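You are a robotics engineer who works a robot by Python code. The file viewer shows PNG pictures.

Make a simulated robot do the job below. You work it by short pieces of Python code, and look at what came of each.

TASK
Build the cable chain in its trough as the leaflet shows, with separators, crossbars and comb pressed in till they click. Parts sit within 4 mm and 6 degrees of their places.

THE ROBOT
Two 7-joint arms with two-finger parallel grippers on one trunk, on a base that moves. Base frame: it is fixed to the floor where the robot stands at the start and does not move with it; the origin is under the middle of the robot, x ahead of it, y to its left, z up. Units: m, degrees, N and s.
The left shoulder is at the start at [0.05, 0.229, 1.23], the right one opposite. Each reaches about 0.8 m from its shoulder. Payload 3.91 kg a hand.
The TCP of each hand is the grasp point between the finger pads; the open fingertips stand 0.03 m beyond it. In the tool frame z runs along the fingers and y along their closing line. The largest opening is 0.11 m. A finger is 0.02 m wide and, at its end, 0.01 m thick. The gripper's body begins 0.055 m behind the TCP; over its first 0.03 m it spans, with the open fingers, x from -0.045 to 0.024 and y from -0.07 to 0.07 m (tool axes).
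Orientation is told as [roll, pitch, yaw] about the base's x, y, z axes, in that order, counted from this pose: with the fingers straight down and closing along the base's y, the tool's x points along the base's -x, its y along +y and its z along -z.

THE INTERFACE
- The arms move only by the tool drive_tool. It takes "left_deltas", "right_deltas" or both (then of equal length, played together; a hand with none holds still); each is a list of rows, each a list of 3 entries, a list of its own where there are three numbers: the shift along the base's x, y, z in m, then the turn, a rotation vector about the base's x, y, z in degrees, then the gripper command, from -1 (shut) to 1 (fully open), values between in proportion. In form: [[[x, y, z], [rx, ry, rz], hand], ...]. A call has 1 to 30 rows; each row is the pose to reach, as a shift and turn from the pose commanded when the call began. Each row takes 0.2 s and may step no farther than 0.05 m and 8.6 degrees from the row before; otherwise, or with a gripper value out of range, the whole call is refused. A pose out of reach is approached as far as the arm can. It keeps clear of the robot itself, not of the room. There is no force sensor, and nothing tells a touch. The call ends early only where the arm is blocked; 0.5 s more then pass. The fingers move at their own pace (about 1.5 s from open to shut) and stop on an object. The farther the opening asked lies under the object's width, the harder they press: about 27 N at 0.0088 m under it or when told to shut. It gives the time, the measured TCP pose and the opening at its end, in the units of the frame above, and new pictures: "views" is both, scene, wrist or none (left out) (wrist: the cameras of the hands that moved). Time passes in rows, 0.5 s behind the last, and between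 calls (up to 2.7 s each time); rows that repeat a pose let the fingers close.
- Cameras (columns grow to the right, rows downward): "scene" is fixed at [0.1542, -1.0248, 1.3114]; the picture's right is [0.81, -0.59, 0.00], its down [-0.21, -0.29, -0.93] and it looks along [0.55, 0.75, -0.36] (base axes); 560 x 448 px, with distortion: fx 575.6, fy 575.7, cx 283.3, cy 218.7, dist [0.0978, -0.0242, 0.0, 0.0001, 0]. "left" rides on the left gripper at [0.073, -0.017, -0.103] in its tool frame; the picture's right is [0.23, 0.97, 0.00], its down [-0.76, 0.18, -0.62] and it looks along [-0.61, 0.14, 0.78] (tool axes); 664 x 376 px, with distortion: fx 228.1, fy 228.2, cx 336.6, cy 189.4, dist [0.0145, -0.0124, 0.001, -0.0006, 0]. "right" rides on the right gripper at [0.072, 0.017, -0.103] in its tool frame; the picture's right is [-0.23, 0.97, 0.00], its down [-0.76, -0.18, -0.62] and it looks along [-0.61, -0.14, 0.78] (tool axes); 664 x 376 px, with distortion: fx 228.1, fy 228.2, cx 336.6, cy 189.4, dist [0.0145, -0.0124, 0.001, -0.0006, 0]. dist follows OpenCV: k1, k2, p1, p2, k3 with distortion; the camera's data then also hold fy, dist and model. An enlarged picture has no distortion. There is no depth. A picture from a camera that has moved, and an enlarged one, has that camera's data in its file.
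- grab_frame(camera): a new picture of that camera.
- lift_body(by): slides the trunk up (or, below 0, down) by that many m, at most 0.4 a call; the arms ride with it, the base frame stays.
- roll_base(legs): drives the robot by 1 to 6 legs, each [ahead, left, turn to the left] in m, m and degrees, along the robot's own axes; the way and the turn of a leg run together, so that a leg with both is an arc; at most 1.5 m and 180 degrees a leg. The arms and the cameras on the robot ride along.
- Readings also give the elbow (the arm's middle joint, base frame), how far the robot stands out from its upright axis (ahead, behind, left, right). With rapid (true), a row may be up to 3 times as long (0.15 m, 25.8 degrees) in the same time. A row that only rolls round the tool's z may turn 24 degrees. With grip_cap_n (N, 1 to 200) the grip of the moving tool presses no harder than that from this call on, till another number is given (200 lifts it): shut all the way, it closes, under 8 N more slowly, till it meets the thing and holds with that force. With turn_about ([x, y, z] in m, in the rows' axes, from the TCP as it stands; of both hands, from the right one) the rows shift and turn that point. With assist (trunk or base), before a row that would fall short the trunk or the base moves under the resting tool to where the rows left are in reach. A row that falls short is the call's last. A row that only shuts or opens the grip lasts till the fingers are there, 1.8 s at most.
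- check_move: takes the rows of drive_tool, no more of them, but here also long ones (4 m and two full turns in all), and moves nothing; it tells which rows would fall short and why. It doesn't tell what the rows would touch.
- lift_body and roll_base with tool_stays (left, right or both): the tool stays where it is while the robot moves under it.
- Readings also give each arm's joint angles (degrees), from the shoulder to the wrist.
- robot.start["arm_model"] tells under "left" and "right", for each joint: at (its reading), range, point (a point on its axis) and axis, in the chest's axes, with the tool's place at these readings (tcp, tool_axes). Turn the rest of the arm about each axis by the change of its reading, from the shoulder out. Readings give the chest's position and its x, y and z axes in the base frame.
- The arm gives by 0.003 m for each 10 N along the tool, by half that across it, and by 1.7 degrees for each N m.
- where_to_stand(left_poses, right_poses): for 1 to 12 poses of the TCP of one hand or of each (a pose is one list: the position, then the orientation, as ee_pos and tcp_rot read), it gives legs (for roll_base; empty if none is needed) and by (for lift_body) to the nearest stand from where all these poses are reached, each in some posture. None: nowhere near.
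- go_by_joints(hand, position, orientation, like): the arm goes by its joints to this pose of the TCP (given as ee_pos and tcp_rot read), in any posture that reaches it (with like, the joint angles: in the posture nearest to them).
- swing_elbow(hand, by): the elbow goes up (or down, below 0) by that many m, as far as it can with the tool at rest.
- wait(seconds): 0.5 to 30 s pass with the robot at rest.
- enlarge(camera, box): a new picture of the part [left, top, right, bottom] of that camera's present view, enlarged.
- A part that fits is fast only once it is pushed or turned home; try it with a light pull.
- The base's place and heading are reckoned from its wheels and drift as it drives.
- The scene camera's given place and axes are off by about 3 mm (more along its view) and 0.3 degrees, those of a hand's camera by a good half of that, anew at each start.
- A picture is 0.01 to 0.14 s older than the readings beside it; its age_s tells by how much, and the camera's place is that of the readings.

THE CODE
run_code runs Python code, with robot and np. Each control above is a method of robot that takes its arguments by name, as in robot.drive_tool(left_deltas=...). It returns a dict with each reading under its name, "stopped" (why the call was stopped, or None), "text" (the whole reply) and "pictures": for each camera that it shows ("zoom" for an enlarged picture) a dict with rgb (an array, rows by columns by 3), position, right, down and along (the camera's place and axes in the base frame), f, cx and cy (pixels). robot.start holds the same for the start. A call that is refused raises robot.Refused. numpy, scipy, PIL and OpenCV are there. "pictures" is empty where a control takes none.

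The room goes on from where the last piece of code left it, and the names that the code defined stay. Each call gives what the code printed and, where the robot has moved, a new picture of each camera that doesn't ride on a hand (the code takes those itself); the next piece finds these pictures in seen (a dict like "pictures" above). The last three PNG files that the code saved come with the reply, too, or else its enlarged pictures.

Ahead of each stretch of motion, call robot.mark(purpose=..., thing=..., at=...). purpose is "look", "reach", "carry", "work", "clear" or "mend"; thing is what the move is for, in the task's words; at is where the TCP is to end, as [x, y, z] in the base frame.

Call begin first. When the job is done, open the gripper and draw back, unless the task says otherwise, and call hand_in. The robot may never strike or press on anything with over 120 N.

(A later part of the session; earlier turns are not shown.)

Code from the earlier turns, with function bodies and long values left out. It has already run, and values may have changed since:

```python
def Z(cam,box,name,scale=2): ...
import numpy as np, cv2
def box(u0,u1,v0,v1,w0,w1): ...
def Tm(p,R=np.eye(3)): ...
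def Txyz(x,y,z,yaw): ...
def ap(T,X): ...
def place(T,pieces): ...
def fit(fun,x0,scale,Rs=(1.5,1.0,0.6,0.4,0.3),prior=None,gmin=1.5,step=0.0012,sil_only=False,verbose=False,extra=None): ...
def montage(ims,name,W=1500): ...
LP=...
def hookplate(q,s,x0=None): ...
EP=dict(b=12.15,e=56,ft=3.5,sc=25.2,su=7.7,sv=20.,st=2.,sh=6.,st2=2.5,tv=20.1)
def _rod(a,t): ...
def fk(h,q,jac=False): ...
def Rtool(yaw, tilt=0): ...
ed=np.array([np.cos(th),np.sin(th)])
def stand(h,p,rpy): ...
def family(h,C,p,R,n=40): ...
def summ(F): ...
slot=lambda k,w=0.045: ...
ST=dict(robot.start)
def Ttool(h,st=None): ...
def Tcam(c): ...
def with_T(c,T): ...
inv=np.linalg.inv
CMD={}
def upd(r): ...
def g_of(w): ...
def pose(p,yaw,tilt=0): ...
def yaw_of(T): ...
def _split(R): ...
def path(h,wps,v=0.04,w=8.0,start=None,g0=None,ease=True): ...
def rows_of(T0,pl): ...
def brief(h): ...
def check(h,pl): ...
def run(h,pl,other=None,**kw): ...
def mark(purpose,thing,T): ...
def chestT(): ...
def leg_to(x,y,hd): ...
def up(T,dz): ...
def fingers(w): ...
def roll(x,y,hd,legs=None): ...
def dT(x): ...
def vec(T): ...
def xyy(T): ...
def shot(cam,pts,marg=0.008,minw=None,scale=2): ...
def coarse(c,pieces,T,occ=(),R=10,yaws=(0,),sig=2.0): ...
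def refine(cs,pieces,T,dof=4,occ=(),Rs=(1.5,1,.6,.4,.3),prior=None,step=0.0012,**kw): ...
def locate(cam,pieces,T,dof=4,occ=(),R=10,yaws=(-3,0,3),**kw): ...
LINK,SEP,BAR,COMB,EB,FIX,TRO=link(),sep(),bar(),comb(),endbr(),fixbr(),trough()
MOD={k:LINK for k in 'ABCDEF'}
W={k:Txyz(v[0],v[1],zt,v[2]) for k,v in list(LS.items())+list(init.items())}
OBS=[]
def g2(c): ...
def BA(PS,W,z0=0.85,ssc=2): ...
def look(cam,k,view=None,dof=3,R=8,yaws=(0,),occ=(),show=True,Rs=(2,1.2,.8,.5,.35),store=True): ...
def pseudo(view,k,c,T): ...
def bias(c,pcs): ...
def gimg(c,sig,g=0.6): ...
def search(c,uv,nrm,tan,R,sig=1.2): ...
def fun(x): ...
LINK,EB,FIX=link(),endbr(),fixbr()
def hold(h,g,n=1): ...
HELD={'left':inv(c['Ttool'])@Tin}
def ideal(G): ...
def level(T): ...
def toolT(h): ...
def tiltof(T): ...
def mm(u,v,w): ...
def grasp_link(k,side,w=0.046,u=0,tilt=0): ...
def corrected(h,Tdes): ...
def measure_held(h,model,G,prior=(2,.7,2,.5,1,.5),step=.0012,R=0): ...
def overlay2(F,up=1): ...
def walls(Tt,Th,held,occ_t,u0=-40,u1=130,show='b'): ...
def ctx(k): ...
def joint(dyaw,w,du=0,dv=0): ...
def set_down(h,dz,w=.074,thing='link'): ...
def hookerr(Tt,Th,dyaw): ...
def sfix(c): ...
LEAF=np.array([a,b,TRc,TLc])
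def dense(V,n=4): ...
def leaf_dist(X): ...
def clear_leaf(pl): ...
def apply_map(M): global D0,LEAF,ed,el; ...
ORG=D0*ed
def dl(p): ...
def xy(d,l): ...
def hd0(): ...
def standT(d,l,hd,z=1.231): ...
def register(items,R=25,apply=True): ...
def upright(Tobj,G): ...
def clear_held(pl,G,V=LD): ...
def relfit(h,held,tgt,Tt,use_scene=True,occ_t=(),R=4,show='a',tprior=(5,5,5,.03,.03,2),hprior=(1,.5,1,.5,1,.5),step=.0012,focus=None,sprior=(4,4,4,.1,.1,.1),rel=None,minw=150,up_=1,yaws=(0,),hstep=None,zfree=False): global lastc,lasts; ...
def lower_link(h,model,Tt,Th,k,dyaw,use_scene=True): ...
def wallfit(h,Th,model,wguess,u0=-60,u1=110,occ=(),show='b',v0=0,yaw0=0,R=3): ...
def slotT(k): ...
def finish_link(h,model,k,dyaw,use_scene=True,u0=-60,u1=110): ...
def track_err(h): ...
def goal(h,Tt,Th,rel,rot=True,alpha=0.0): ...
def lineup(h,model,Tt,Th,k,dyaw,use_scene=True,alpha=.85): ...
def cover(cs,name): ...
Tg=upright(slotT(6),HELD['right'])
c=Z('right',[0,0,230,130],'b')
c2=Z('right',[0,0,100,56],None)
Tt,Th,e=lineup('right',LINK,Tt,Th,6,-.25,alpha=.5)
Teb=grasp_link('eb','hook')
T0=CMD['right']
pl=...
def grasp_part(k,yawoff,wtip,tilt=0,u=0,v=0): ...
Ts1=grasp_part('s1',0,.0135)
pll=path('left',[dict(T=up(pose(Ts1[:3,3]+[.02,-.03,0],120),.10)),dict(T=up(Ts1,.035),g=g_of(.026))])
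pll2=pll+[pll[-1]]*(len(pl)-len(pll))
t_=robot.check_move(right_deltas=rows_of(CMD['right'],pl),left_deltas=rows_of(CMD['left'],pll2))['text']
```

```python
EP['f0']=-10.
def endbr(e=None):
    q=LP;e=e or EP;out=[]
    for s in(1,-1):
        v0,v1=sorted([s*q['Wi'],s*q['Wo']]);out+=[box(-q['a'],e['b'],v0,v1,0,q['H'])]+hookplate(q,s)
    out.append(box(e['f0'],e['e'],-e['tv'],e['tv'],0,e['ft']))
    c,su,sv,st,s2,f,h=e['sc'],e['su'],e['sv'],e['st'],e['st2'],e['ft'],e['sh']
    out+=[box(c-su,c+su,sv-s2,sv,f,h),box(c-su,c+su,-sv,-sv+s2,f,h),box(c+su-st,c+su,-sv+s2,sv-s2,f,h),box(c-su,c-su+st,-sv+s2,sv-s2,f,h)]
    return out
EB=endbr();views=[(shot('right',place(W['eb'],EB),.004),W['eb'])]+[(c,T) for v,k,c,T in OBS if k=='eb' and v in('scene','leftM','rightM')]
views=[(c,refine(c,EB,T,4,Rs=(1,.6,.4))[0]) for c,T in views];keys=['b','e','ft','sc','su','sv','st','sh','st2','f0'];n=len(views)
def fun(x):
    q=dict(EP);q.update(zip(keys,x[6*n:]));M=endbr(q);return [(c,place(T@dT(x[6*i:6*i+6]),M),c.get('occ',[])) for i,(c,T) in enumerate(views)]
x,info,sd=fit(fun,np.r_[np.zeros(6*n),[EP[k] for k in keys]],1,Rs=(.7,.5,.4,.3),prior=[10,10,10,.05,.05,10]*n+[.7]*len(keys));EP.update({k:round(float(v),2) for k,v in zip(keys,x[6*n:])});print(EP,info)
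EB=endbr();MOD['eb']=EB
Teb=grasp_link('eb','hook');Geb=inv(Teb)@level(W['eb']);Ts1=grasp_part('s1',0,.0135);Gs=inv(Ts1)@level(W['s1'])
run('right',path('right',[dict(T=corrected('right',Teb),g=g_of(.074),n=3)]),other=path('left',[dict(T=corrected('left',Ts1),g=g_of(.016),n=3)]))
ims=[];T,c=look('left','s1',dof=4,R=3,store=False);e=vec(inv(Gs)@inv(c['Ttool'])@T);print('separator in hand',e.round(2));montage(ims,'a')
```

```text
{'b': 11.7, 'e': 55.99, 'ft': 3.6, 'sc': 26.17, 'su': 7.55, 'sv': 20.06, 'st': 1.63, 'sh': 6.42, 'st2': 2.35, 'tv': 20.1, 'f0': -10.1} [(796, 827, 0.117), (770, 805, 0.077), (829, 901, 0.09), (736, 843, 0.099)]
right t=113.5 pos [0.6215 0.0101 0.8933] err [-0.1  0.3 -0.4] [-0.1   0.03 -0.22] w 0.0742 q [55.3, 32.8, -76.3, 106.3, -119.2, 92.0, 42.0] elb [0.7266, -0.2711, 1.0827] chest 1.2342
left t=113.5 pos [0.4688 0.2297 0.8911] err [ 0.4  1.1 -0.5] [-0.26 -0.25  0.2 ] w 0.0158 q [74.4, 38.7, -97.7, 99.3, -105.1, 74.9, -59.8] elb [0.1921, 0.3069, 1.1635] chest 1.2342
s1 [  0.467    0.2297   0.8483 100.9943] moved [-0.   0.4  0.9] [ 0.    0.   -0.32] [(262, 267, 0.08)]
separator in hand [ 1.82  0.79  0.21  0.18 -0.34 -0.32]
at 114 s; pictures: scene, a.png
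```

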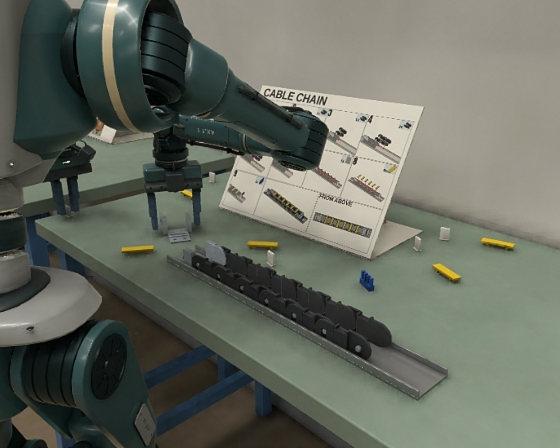

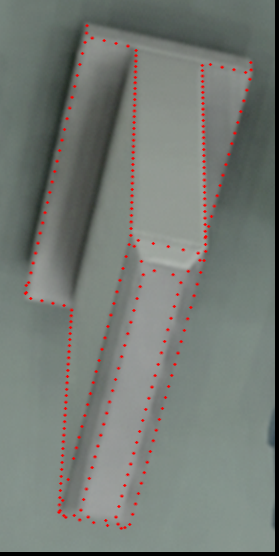

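```python
Gs1=inv(c['Ttool'])@T@mm(0,-e[1],0)
run('right',hold('right',-1.),other=hold('left',-1.))
montage([measure_held('right',EB,Geb,R=2),measure_held('left',SEP,Gs1,prior=(1,.5,.5,.3,.5,.5),step=.0006)],'b')
W['tr']=W['tr']@mm(.6,.4,0)
Tg=upright(slotT(7),HELD['right']);T0=CMD['right'];mark('carry','end bracket',Tg)
pl=path('right',[dict(T=up(T0,.05)),dict(T=pose([.70,-.10,.98],-100)),dict(T=pose([.735,-.28,.98],-92)),dict(T=pose([.69,-.49,.97],-84)),dict(T=up(Tg,.042))])
t_=check('right',pl+path('right',[dict(T=Tg)],start=pl[-1][0]));print(len(pl),t_,clear_leaf(pl),clear_held(pl,HELD['right']))
if t_.startswith('every'):
    run('right',pl)
    Tt,Th,Tl=relfit('right',EB,LINK,slotT(6),occ_t=ctx(6),R=6);print(hookerr(Tt,Th,0));Tw,e=wallfit('right',Th,EB,vec(inv(Tt)@Th)[2],u0=-100,u1=60,occ=place(Tt,LINK+ctx(6)[3:]),show=None,v0=-vec(inv(Tt)@Th)[1]);print(vec(inv(Tw)@Tt))
```

```text
right t=114.6 pos [0.6216 0.0102 0.8934] err [ 0.   0.4 -0.3] [-0.16  0.16  0.28] w 0.0573 q [55.4, 32.7, -76.4, 106.3, -119.1, 92.0, 41.6] elb [0.7266, -0.2711, 1.0827] chest 1.2342
left t=114.6 pos [0.4689 0.2297 0.8911] err [ 0.5  1.1 -0.5] [-0.26 -0.25  0.2 ] w 0.003 q [74.4, 38.7, -97.7, 99.2, -105.1, 74.9, -59.8] elb [0.1921, 0.3069, 1.1635] chest 1.2342
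held [ 0.31 -0.16  0.94  0.26 -0.02  0.18] [(756, 796, 0.091)]
held [ 0.09  0.21  0.04 -0.02 -0.45  0.1 ] [(43, 43, 0.04)]
19 every row is in reach 0.08531091856394535 0.08985240894771501
right t=118.9 pos [ 0.6465 -0.5758  0.9395] err [-2.3 -2.3  1. ] [-0.13  0.08  0.25] w 0.0573 q [48.7, 141.0, -111.9, 121.6, -81.0, 33.5, -85.2] elb [0.4812, -0.5932, 1.38] chest 1.2337
fit [(753, 795, 0.141), (466, 500, 0.16), (623, 692, 0.074), (259, 267, 0.094)] 
 hand only [59.73 -3.39 42.24 -0.02  0.15  0.12] 
 both      [59.87 -3.43 41.69 -0.23 -0.04  0.22]  slip [ 0.1  -0.19 -0.74 -0.35 -0.05 -0.06] 
 target [  0.6401  -0.5156   0.8517 -81.545 ]
[-0.1271 -3.5485 41.6732 -0.23   -0.0379  0.2233]
held in trough: v -3.65 yaw 0.18 halfwidth 33.87 n 24 20 med 0.03781076420079188
[-59.8809  -0.182    0.0311  -0.0153   0.0307  -0.0428]
at 119 s; pictures: scene, b.png, a.png
```

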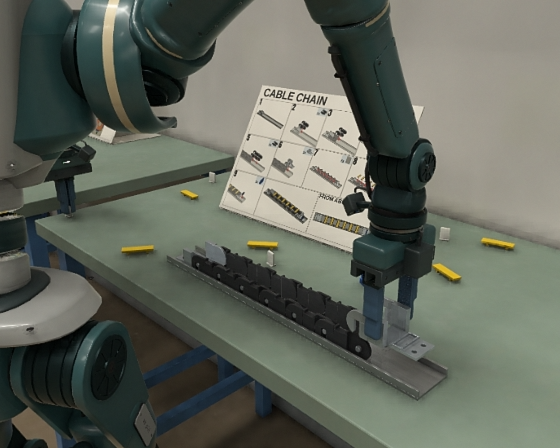

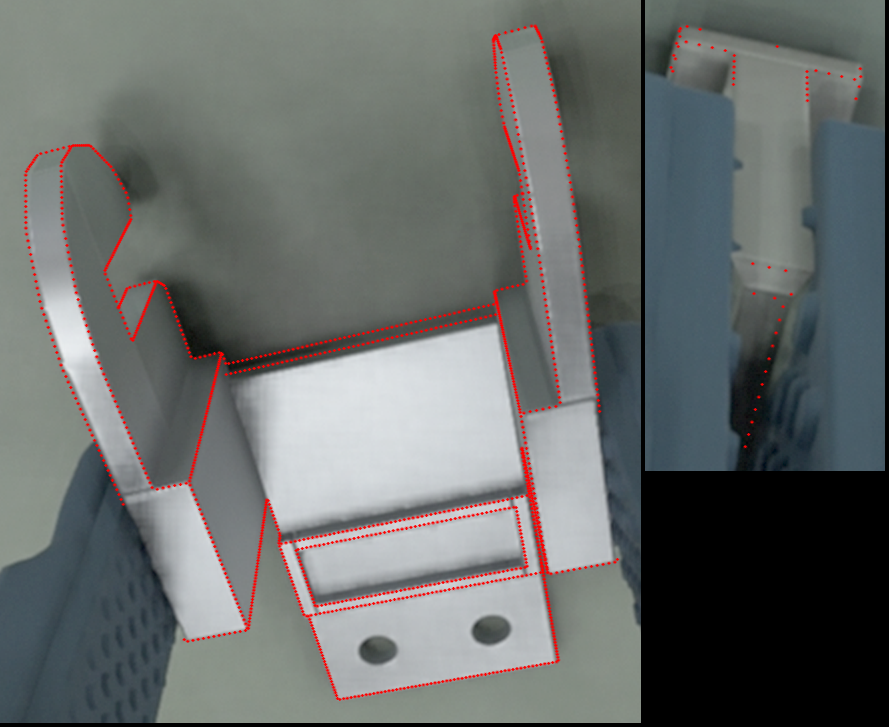

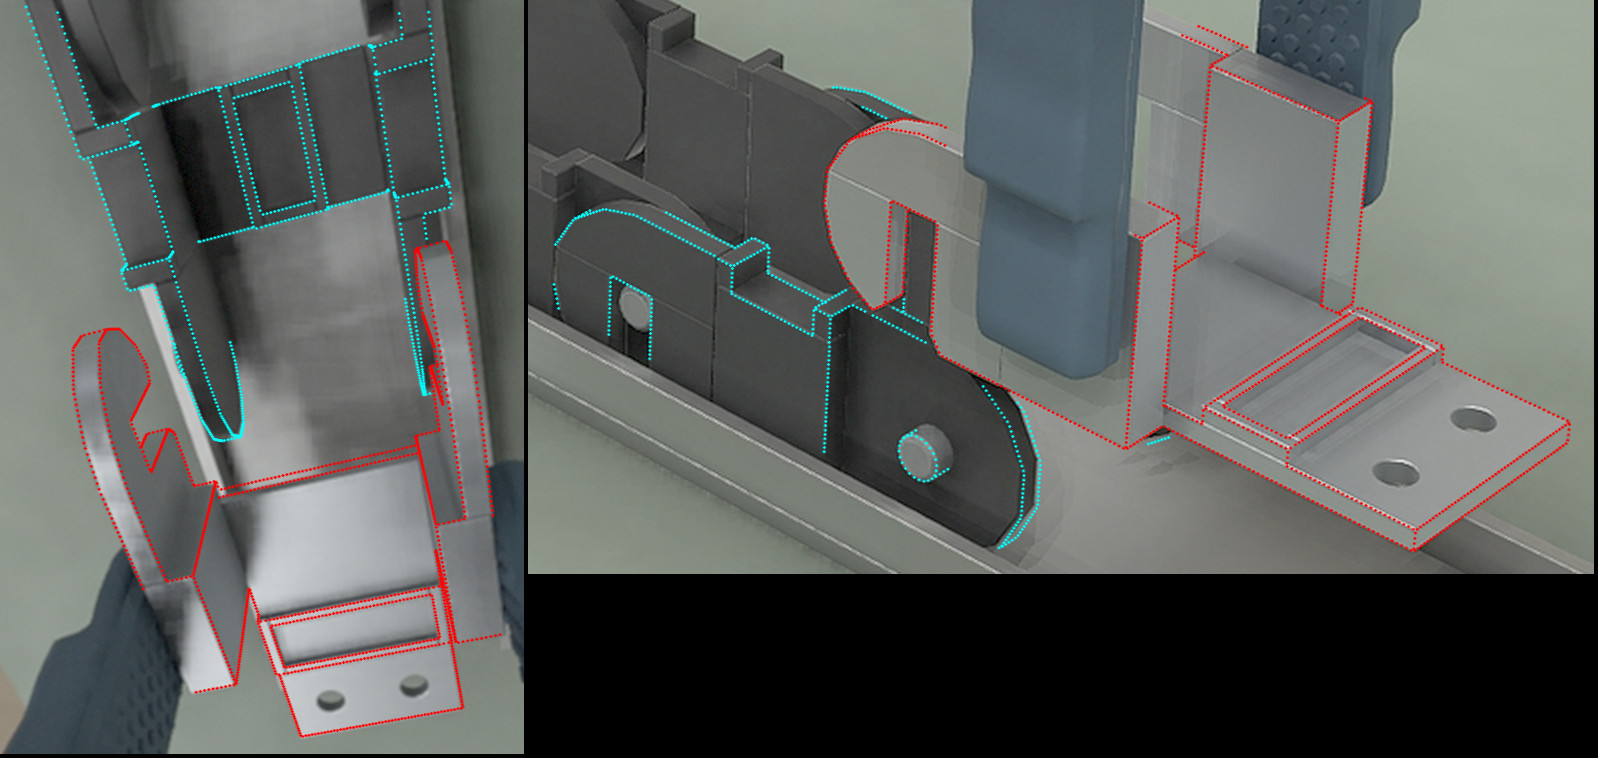

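```python
Tt,Th,e=lineup('right',EB,Tt,Th,7,0,alpha=.8)
if abs(e[1])<.8 and abs(e[0])<1.6: ok=lower_link('right',EB,Tt,Th,7,0)
```

```text
lag [-2.4 -1.8  1.2]
right t=119.7 pos [ 0.6485 -0.5755  0.9352] err [-1.9 -1.1  1.2] [-0.14  0.18  0.37] w 0.0573 q [44.7, 138.7, -111.5, 121.1, -78.7, 29.7, -85.5] elb [0.4958, -0.588, 1.3865] chest 1.2336
fit [(732, 795, 0.173), (481, 500, 0.163), (616, 693, 0.072), (252, 261, 0.087)] 
 hand only [60.32 -1.4  36.81 -0.15  0.07  0.14] 
 both      [60.32 -1.39 37.69 -0.35 -0.11 -0.03]  slip [ 0.2  -0.21 -0.89 -0.29 -0.08 -0.09] 
 target [  0.6411  -0.515    0.8522 -81.408 ]
hook err [ 0.32 -1.37 37.64 -0.35 -0.11 -0.03]
at 120 s; pictures: scene, c.png
```

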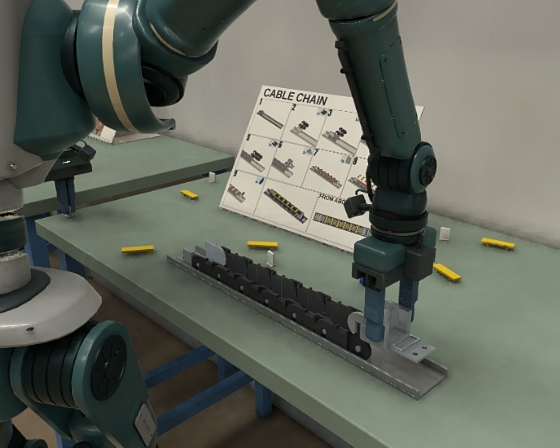

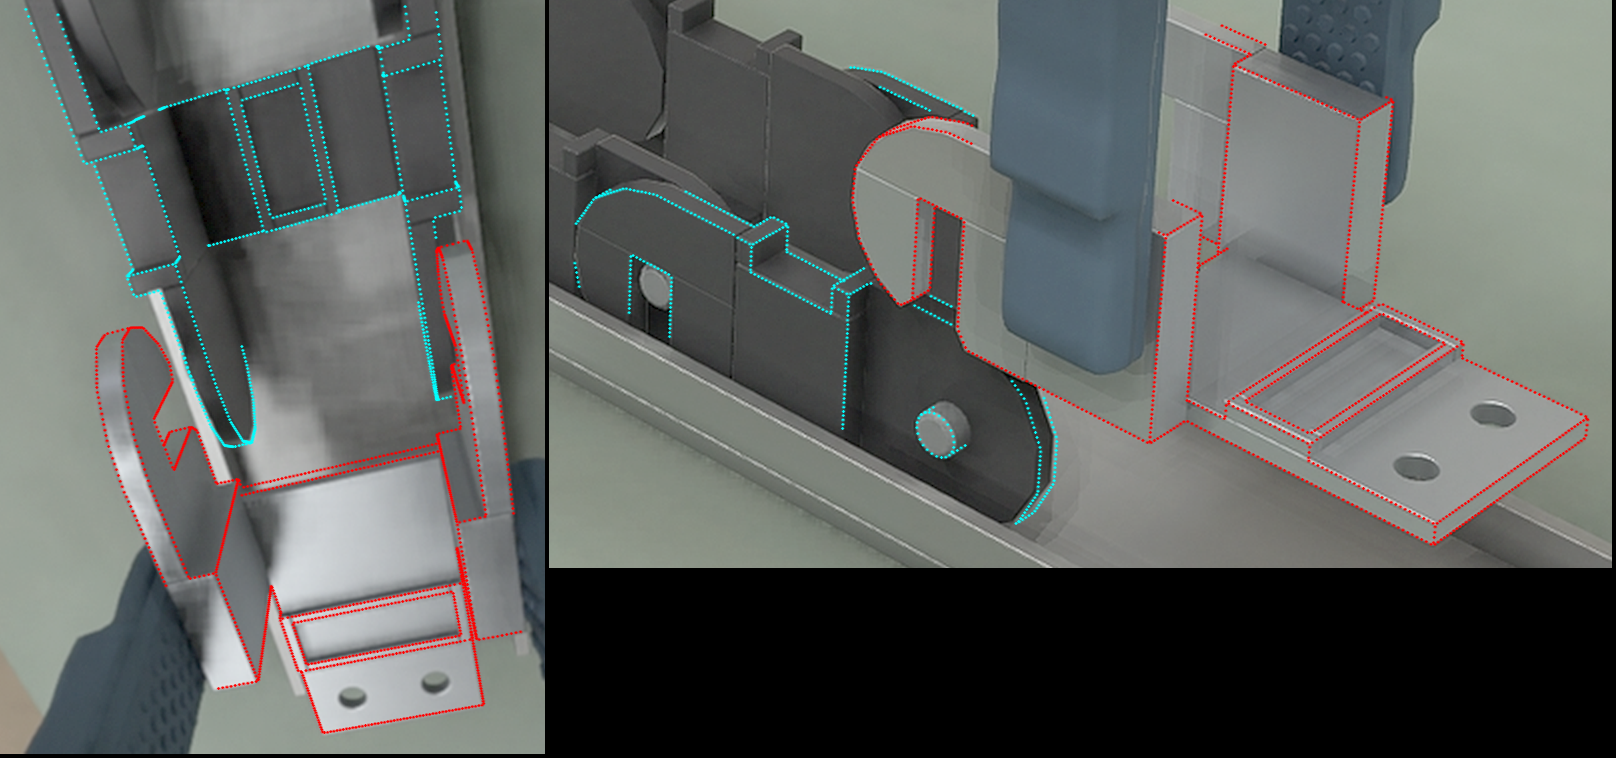

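```python
Tt,Th,e=lineup('right',EB,Tt,Th,7,0,alpha=0)
if abs(e[1])<.8 and abs(e[0])<1.6: ok=lower_link('right',EB,Tt,Th,7,0)
```

```text
right t=120.4 pos [ 0.6527 -0.5736  0.9342] err [0.9 0.3 0.7] [-0.15  0.18  0.44] w 0.0573 q [44.5, 138.1, -111.1, 121.0, -78.8, 29.8, -84.8] elb [0.5018, -0.5894, 1.3856] chest 1.2336
fit [(730, 795, 0.145), (515, 524, 0.134), (627, 692, 0.072), (258, 267, 0.097)] 
 hand only [58.55  1.38 36.94 -0.12  0.18  0.08] 
 both      [58.73  1.37 36.92 -0.35 -0.12  0.09]  slip [ 0.18 -0.21 -0.92 -0.33 -0.09 -0.1 ] 
 target [  0.641   -0.5155   0.8509 -81.4238]
hook err [-1.27  1.33 36.86 -0.35 -0.12  0.09]
at 120 s; pictures: scene, c.png
```

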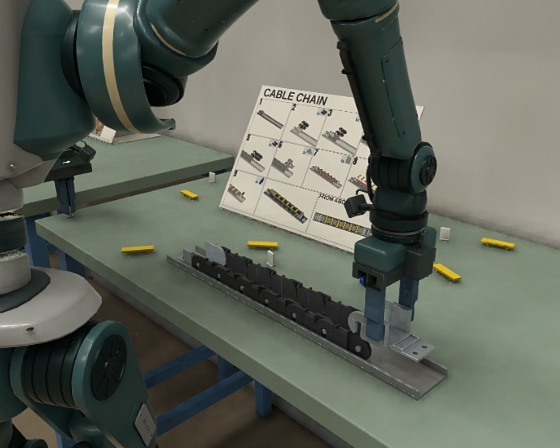

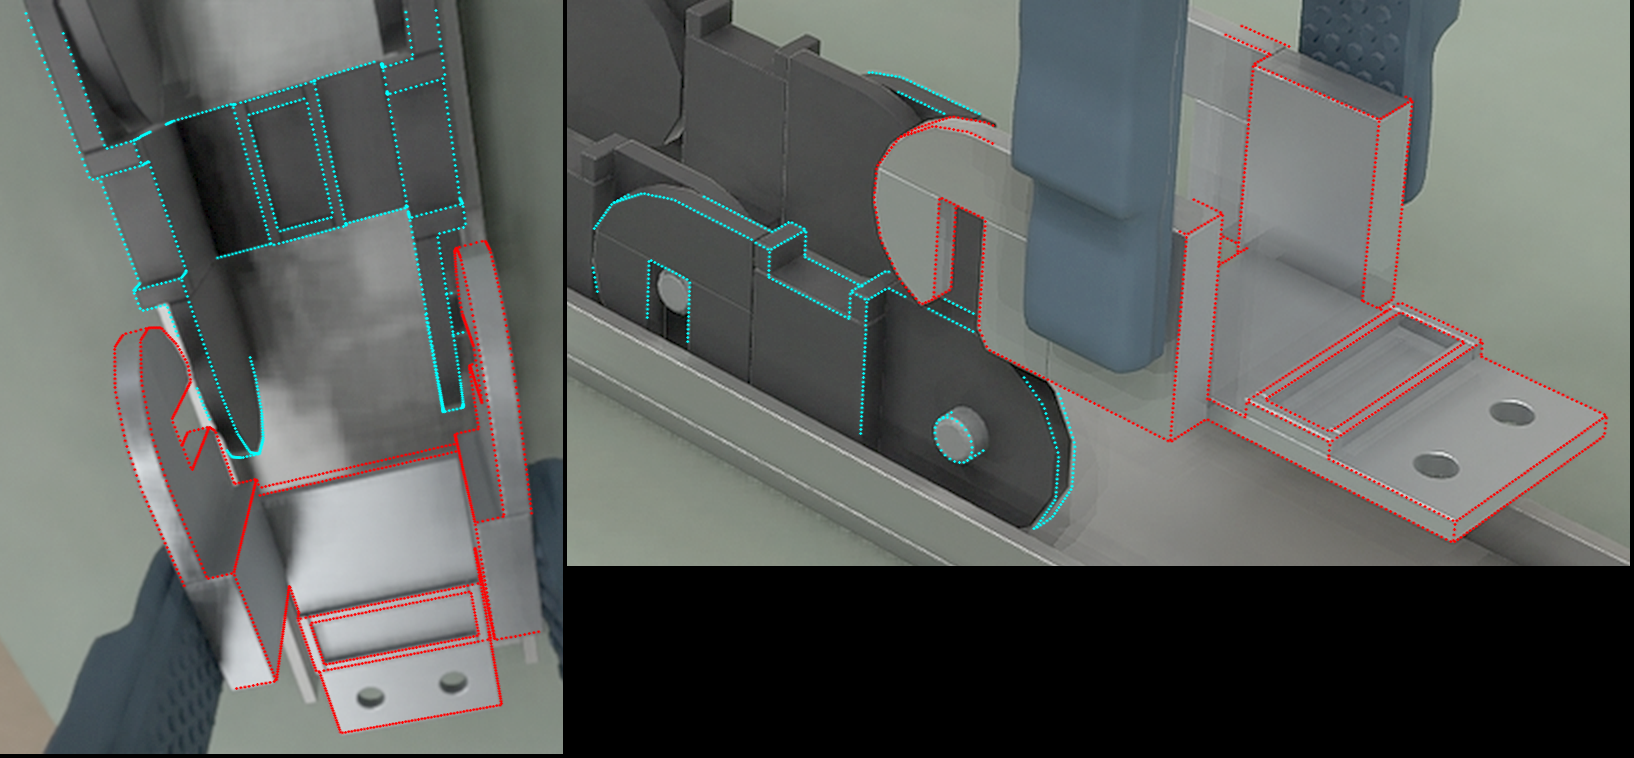

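```python
upd(robot.wait(seconds=0.8));brief('right')
Tt,Th,Tl=relfit('right',EB,LINK,None,occ_t=ctx(6),rel=inv(Tt)@Th,R=2,show=None);print(hookerr(Tt,Th,0).round(2))
```

```text
right t=121.2 pos [ 0.6526 -0.5737  0.9343] err [0.8 0.2 0.8] [-0.14  0.18  0.34] w 0.0573 q [44.5, 138.2, -111.1, 121.0, -78.8, 29.8, -84.9] elb [0.5018, -0.5894, 1.3856] chest 1.2336
fit [(726, 795, 0.15), (505, 519, 0.138), (620, 690, 0.071), (262, 269, 0.103)] 
 hand only [58.63  2.01 36.3  -0.05  0.09  0.15] 
 both      [58.72  1.99 36.83 -0.29 -0.14  0.12]  slip [ 0.18 -0.21 -0.93 -0.31 -0.09 -0.11] 
 target [  0.6404  -0.5158   0.8511 -81.469 ]
[-1.28  1.93 36.76 -0.29 -0.14  0.12]
at 121 s; pictures: scene, 481_zoom.png, 482_zoom.png
```

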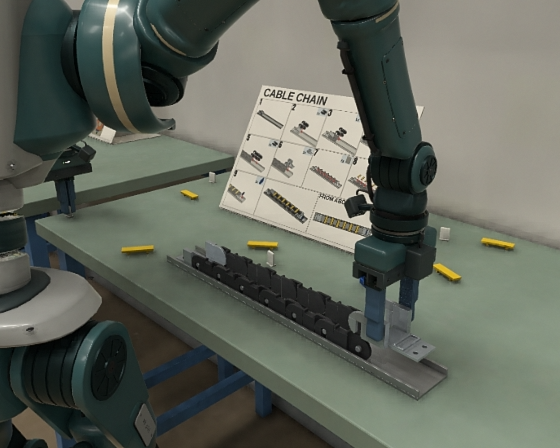

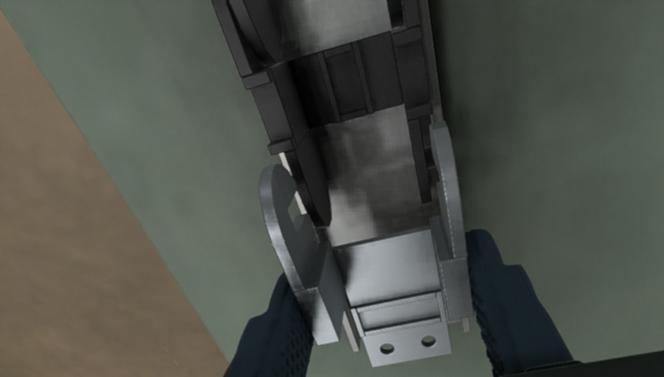

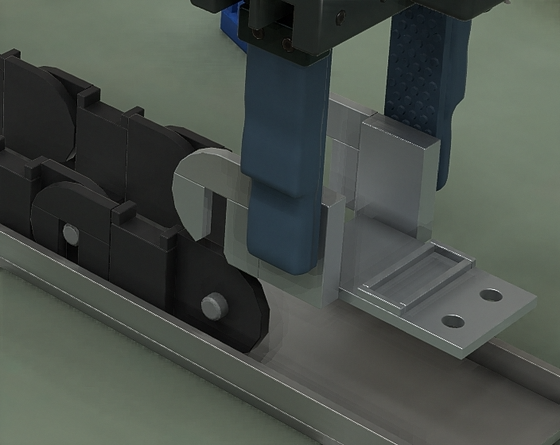

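```python
import io,contextlib
for i in range(4):
    upd(robot.wait(seconds=0.5))
    with contextlib.redirect_stdout(io.StringIO()): Tt,Th,Tl=relfit('right',EB,LINK,None,occ_t=ctx(6),rel=inv(Tt)@Th,R=2,show=None)
    print(ST['time'],hookerr(Tt,Th,0).round(2),ST['chest position'],ST['right_ee_pos'],ST['right_joint angles'])
montage([np.zeros((8,8,3),'uint8')],'a')
```

```text
121.7 [-1.25  1.94 36.76 -0.3  -0.13  0.1 ] [0.2639, -0.191, 1.2336] [0.6526, -0.5737, 0.9343] [44.5, 138.2, -111.1, 121.0, -78.8, 29.8, -84.9]
122.2 [-1.24  1.94 36.78 -0.29 -0.12  0.1 ] [0.2639, -0.191, 1.2336] [0.6526, -0.5737, 0.9343] [44.5, 138.2, -111.1, 121.0, -78.8, 29.8, -84.9]
122.7 [-1.25  1.92 36.75 -0.33 -0.14  0.11] [0.2639, -0.191, 1.2336] [0.6526, -0.5737, 0.9343] [44.5, 138.2, -111.1, 121.0, -78.8, 29.8, -84.9]
123.2 [-1.26  1.92 36.73 -0.33 -0.12  0.11] [0.2639, -0.191, 1.2336] [0.6526, -0.5737, 0.9343] [44.5, 138.2, -111.1, 121.0, -78.8, 29.8, -84.9]
at 123 s; pictures: scene, a.png
```

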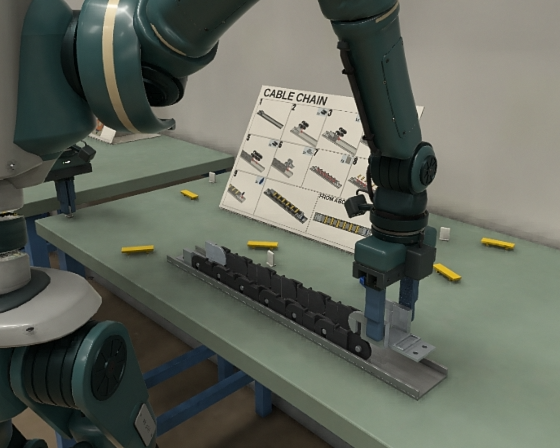

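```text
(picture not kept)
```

```python
def settle(t=1.5): upd(robot.wait(seconds=t))
Tt,Th,e=lineup('right',EB,Tt,Th,7,0,alpha=0)
if abs(e[1])<.8 and abs(e[0])<1.6: ok=lower_link('right',EB,Tt,Th,7,0)
```

```text
right t=123.9 pos [ 0.6502 -0.5741  0.9364] err [0.2 1.3 2.5] [ 0.28  0.04 -0.15] w 0.0573 q [45.1, 138.8, -111.7, 121.0, -78.1, 29.6, -85.7] elb [0.4963, -0.5913, 1.3831] chest 1.2336
fit [(712, 795, 0.139), (516, 530, 0.166), (639, 705, 0.073), (255, 266, 0.089)] 
 hand only [58.85  0.51 36.47  0.27  0.52 -0.43] 
 both      [59.    0.45 36.83 -0.01  0.24 -0.52]  slip [ 0.22 -0.22 -0.94 -0.38 -0.17 -0.11] 
 target [  0.639   -0.5151   0.8513 -81.3651]
hook err [-1.    0.73 36.95 -0.01  0.24 -0.52]
right t=124.8 pos [ 0.6485 -0.5748  0.9236] err [-1.2  1.7  0.6] [-0.06  0.29 -0.07] w 0.0573 q [44.7, 136.5, -113.0, 120.2, -80.1, 27.9, -83.9] elb [0.509, -0.5909, 1.3771] chest 1.2336
fit [(691, 734, 0.171), (475, 490, 0.169), (622, 680, 0.071), (254, 260, 0.076)] 
 hand only [59.6   0.5  25.5   0.2   0.18  0.93] 
 both      [59.58  0.21 27.52 -0.3  -0.12  0.37]  slip [ 0.14 -0.2  -0.89 -0.37 -0.16 -0.05] 
 target [  0.6393  -0.5156   0.8516 -81.8342]
joint err [-0.42  0.21 27.52 -0.3  -0.12  0.37]
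held in trough: v -1.03 yaw -0.08 halfwidth 33.99 n 11 11 med 0.03882349995951984
right t=126.2 pos [ 0.6512 -0.5765  0.8993] err [0.5 0.2 4.6] [-0.13  0.08 -0.07] w 0.0573 q [45.0, 131.4, -116.7, 117.6, -83.2, 23.3, -80.3] elb [0.5299, -0.5945, 1.362] chest 1.2326
fit [(490, 507, 0.153), (467, 490, 0.142), (448, 505, 0.081), (208, 214, 0.101)] 
 hand only [59.85  0.2   0.19  0.83 -0.12  0.24] 
 both      [60.67 -0.12  0.    0.11 -0.27 -0.27]  slip [ 0.45 -0.21 -1.21 -0.2  -0.33  0.01] 
 target [  0.6402  -0.5166   0.8507 -81.1324]
[  0.6494  -0.5766   0.8507 -81.4046] [ 0.14 -0.27]
at 126 s; pictures: scene, c.png, b.png, a.png
```

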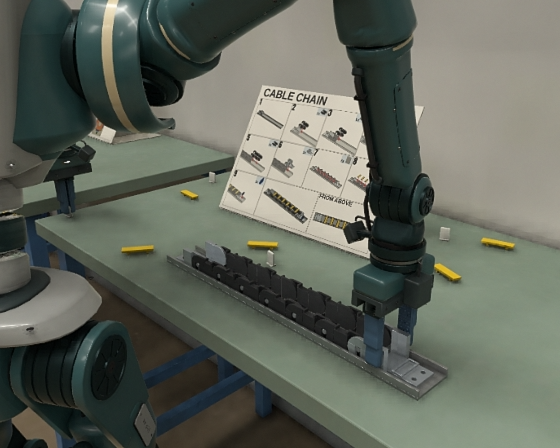

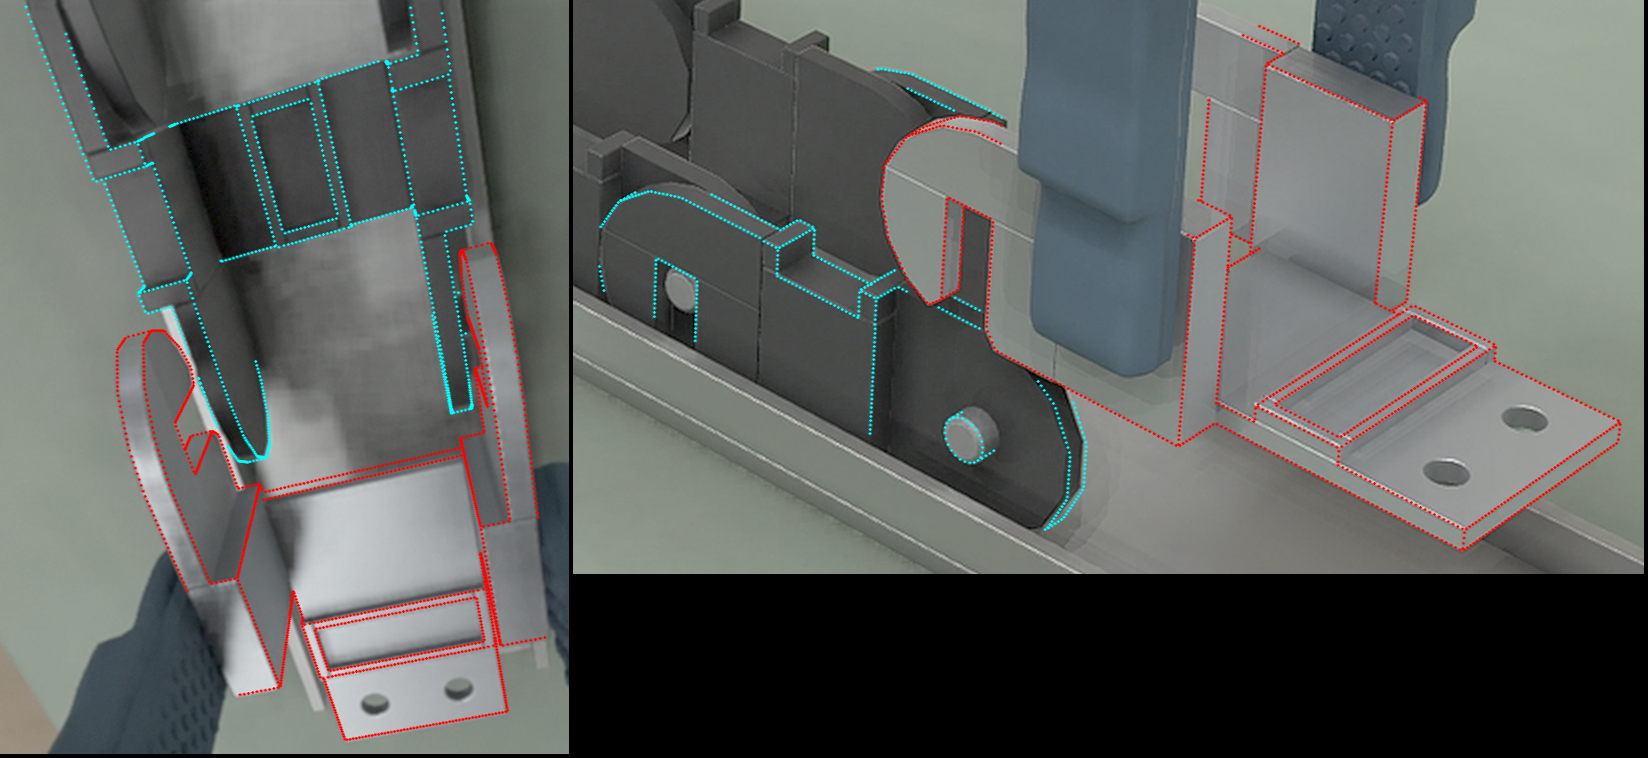

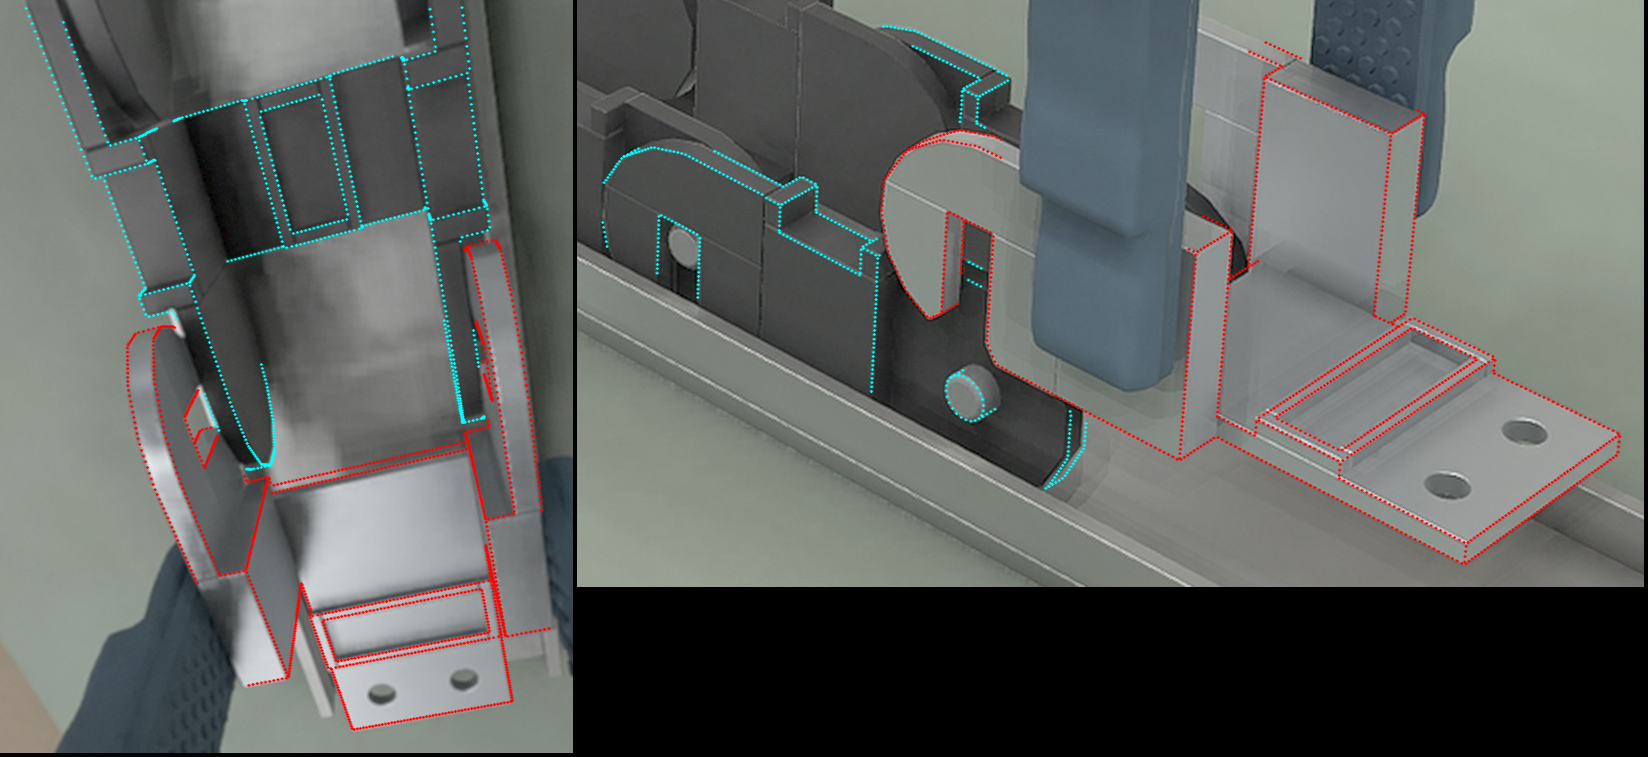

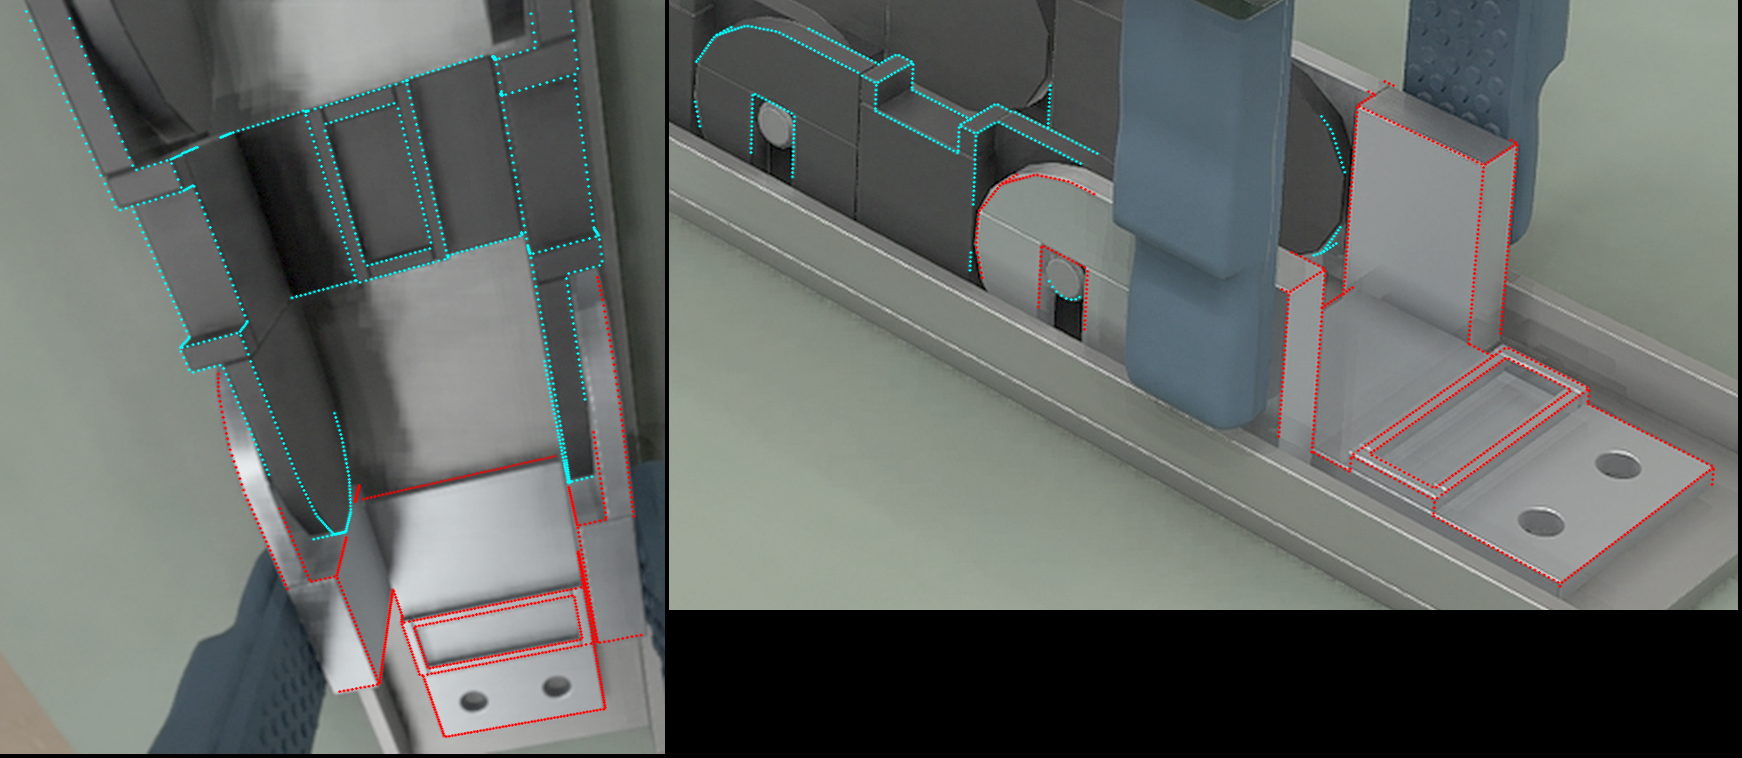

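```python
def obst_dist(X):
    a,b,c,d=LEAF;e1=b-a;e2=d-a;s=np.clip((X-a)@e1/(e1@e1),0,1);t=np.clip((X-a)@e2/(e2@e2),0,1);D=np.linalg.norm(X-a-s[:,None]*e1-t[:,None]*e2,axis=1)
    # gussets behind the board
    back=np.array([e2[0],e2[1],0]);back/=np.linalg.norm(back)
    for f in(.21,.79):
        o=a+e1*f;pts=np.array([o+back*.18*i+(e2*.8-back*.18*0)*j for i in np.linspace(0,1,10) for j in np.linspace(0,1-i,10)]);D=np.minimum(D,np.linalg.norm(X[:,None]-pts[None],axis=2).min(1))
    return D,0.658-(X[:,:2]-ORG)@ed
def arm_clear(h,C,q):
    p,R,Ps=fk(h,q);Ps=ap(C,Ps);T=C@Tm(p,R);t=np.linspace(0,1,12)[:,None]
    X=np.vstack([Ps[1]+(Ps[3]-Ps[1])*t,Ps[3]+(Ps[5]-Ps[3])*t,Ps[5]+(Ps[6]-Ps[5])*t]);r=np.r_[np.full(11,.055),.07,np.linspace(.06,.047,12),np.full(12,.045)]
    D,Wl=obst_dist(X);D2,W2=obst_dist(ap(T,HD2));return min((D-r).min(),D2.min()),min((Wl-r).min(),W2.min())
HD2=dense(np.vstack([box(-45,25,-58,58,-100,-55),box(68,107,-35,35,-130,-95),box(-38,38,-38,38,-135,-95),box(-10,10,-25,25,-55,30)]),5)
def options(h,k,C,wtip,offs,tilts,n=10):
    for off in offs:
        for tl in tilts:
            T=grasp_part(k,off,wtip,tl);F=family(h,C,T[:3,3],T[:3,:3],n)
            if len(F)==0: print(k,off,tl,'-');continue
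            cl=np.array([arm_clear(h,C,q[:7]) for q in F]);print(k,off,tl,'yaw %d'%(yaw_of(T)%360),'leaf [%.3f %.3f] wall %.3f'%(cl[:,0].min(),cl[:,0].max(),cl[:,1].min()),summ(F))
C=chestT()
options('right','s4',C,.0135,[0],[20,30,40]);options('right','s4',C,.0135,[90,270],[-15,0,15])
options('right','s5',C,.0135,[0],[0,10]);options('right','s5',C,.0135,[90],[-10,-15,-20]);options('right','s5',C,.0135,[270],[15,20])
```

```text
s4 0 20 yaw 67 leaf [0.003 0.003] wall 0.142  j7[66,133] elbz[1.21,1.31] j4 74;
s4 0 30 yaw 67 leaf [0.009 0.009] wall 0.151  j7[113,114] elbz[1.22,1.22] j4 75;
s4 0 40 yaw 67 leaf [0.024 0.025] wall 0.160  j7[86,92] elbz[1.21,1.23] j4 73;
s4 90 -15 yaw 157 leaf [-0.018 -0.018] wall 0.120  j7[72,79] elbz[1.15,1.24] j4 85;
s4 90 0 yaw 157 leaf [-0.008 -0.008] wall 0.089  j7[54,57] elbz[1.12,1.24] j4 69;
s4 90 15 yaw 157 leaf [0.021 0.023] wall 0.057  j7[33,40] elbz[1.16,1.22] j4 45;
s4 270 -15 yaw 337 leaf [0.000 0.000] wall 0.103  j7[-143,-139] elbz[1.13,1.20] j4 45;
s4 270 0 yaw 337 leaf [-0.008 -0.008] wall 0.130  j7[-124,-123] elbz[1.13,1.22] j4 69;
s4 270 15 yaw 337 leaf [-0.018 -0.018] wall 0.150  j7[-107,-100] elbz[1.16,1.24] j4 85;
s5 0 0 yaw 120 leaf [-0.005 -0.002] wall 0.045  j7[67,71] elbz[1.17,1.19] j4 26;
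s5 0 10 -
s5 90 -10 yaw 210 leaf [0.017 0.018] wall 0.027  j7[-13,-9] elbz[1.16,1.21] j4 48;
s5 90 -15 yaw 210 leaf [0.022 0.022] wall 0.038  j7[-13,-7] elbz[1.10,1.23] j4 55;
s5 90 -20 yaw 210 leaf [0.027 0.027] wall 0.051  j7[-12,-5] elbz[1.15,1.24] j4 60;
s5 270 15 yaw 30 leaf [0.022 0.022] wall 0.076  j7[169,169] elbz[1.22,1.22] j4 55;
s5 270 20 yaw 30 leaf [0.028 0.028] wall 0.083  j7[167,169] elbz[1.23,1.23] j4 60;
at 126 s; pictures: none, as the robot has not moved
```

```python
W.pop('eb');W['EB']=W.pop('L7');MOD['EB']=EB
print(vec(inv(slotT(7))@W['EB']))
G=up(CMD['right'],.0022);mark('clear','end bracket',up(G,.05));run('right',[(G,-1.),(G,g_of(.074))])
Ts4=grasp_part('s4',90,.0135,18);T0=CMD['right']
def back_off(T,d): T=T.copy();T[:3,3]-=T[:3,2]*d;return T
plr=path('right',[dict(T=up(T0,.045),n=2),dict(T=pose([.78,-.53,.99],-130,5),g=g_of(.05)),dict(T=pose([.96,-.45,.97],-195,18)),dict(T=back_off(Ts4,.04),g=g_of(.036))],w=8.3)
SW=0.0036
Tg=upright(slotT(1)@mm(0,0,3.6),HELD['left']);T0=CMD['left'];mark('carry','separator',Tg)
pl=path('left',[dict(T=up(T0,.05)),dict(T=pose(T0[:3,3]*.8+Tg[:3,3]*.2+[0,0,.08],101)),dict(T=pose(T0[:3,3]*.1+Tg[:3,3]*.9+[0,0,.065],99)),dict(T=up(Tg,.027))])
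n=max(len(pl),len(plr));pad=lambda p:p+[p[-1]]*(n-len(p))
t_=robot.check_move(right_deltas=rows_of(CMD['right'],pad(plr)),left_deltas=rows_of(CMD['left'],pad(pl)))['text'];print(len(pl),len(plr),t_,min(obst_dist(ap(T,HD2))[0].min() for T,g in plr))
if t_.startswith('every'):
    run('left',pl,other=plr);settle(1.5)
    def ctx2(k): return ctx(k)+place(mm(60,0,0),EB if k==6 else LINK)
    Tt,Th,Tl=relfit('left',SEP,LINK,slotT(1),occ_t=ctx2(1),R=6,hprior=(1,.4,1,.3,1,.5),hstep=.0007)
```

```text
[ 2.8859  0.5585  0.      0.      0.     -0.0282]
right t=127.0 pos [ 0.6511 -0.5767  0.8991] err [ 0.4 -0.   2.2] [-0.13  0.08 -0.17] w 0.0742 q [44.8, 131.4, -116.7, 117.8, -83.4, 23.2, -80.1] elb [0.5265, -0.5959, 1.3624] chest 1.2323
Traceback (most recent call last):
  File "code90", line 11, in <module>
    t_=robot.check_move(right_deltas=rows_of(CMD['right'],pad(plr)),left_deltas=rows_of(CMD['left'],pad(pl)))['text'];print(len(pl),len(plr),t_,min(obst_dist(ap(T,HD2))[0].min() for T,g in plr))
       ~~~~~~~~~~~~~~~~^^^^^^^^^^^^^^^^^^^^^^^^^^^^^^^^^^^^^^^^^^^^^^^^^^^^^^^^^^^^^^^^^^^^^^^^^^^^^^^^^^^^^^
Refused: the rows must be a list of 1 to 30 entries
at 127 s; pictures: scene
```

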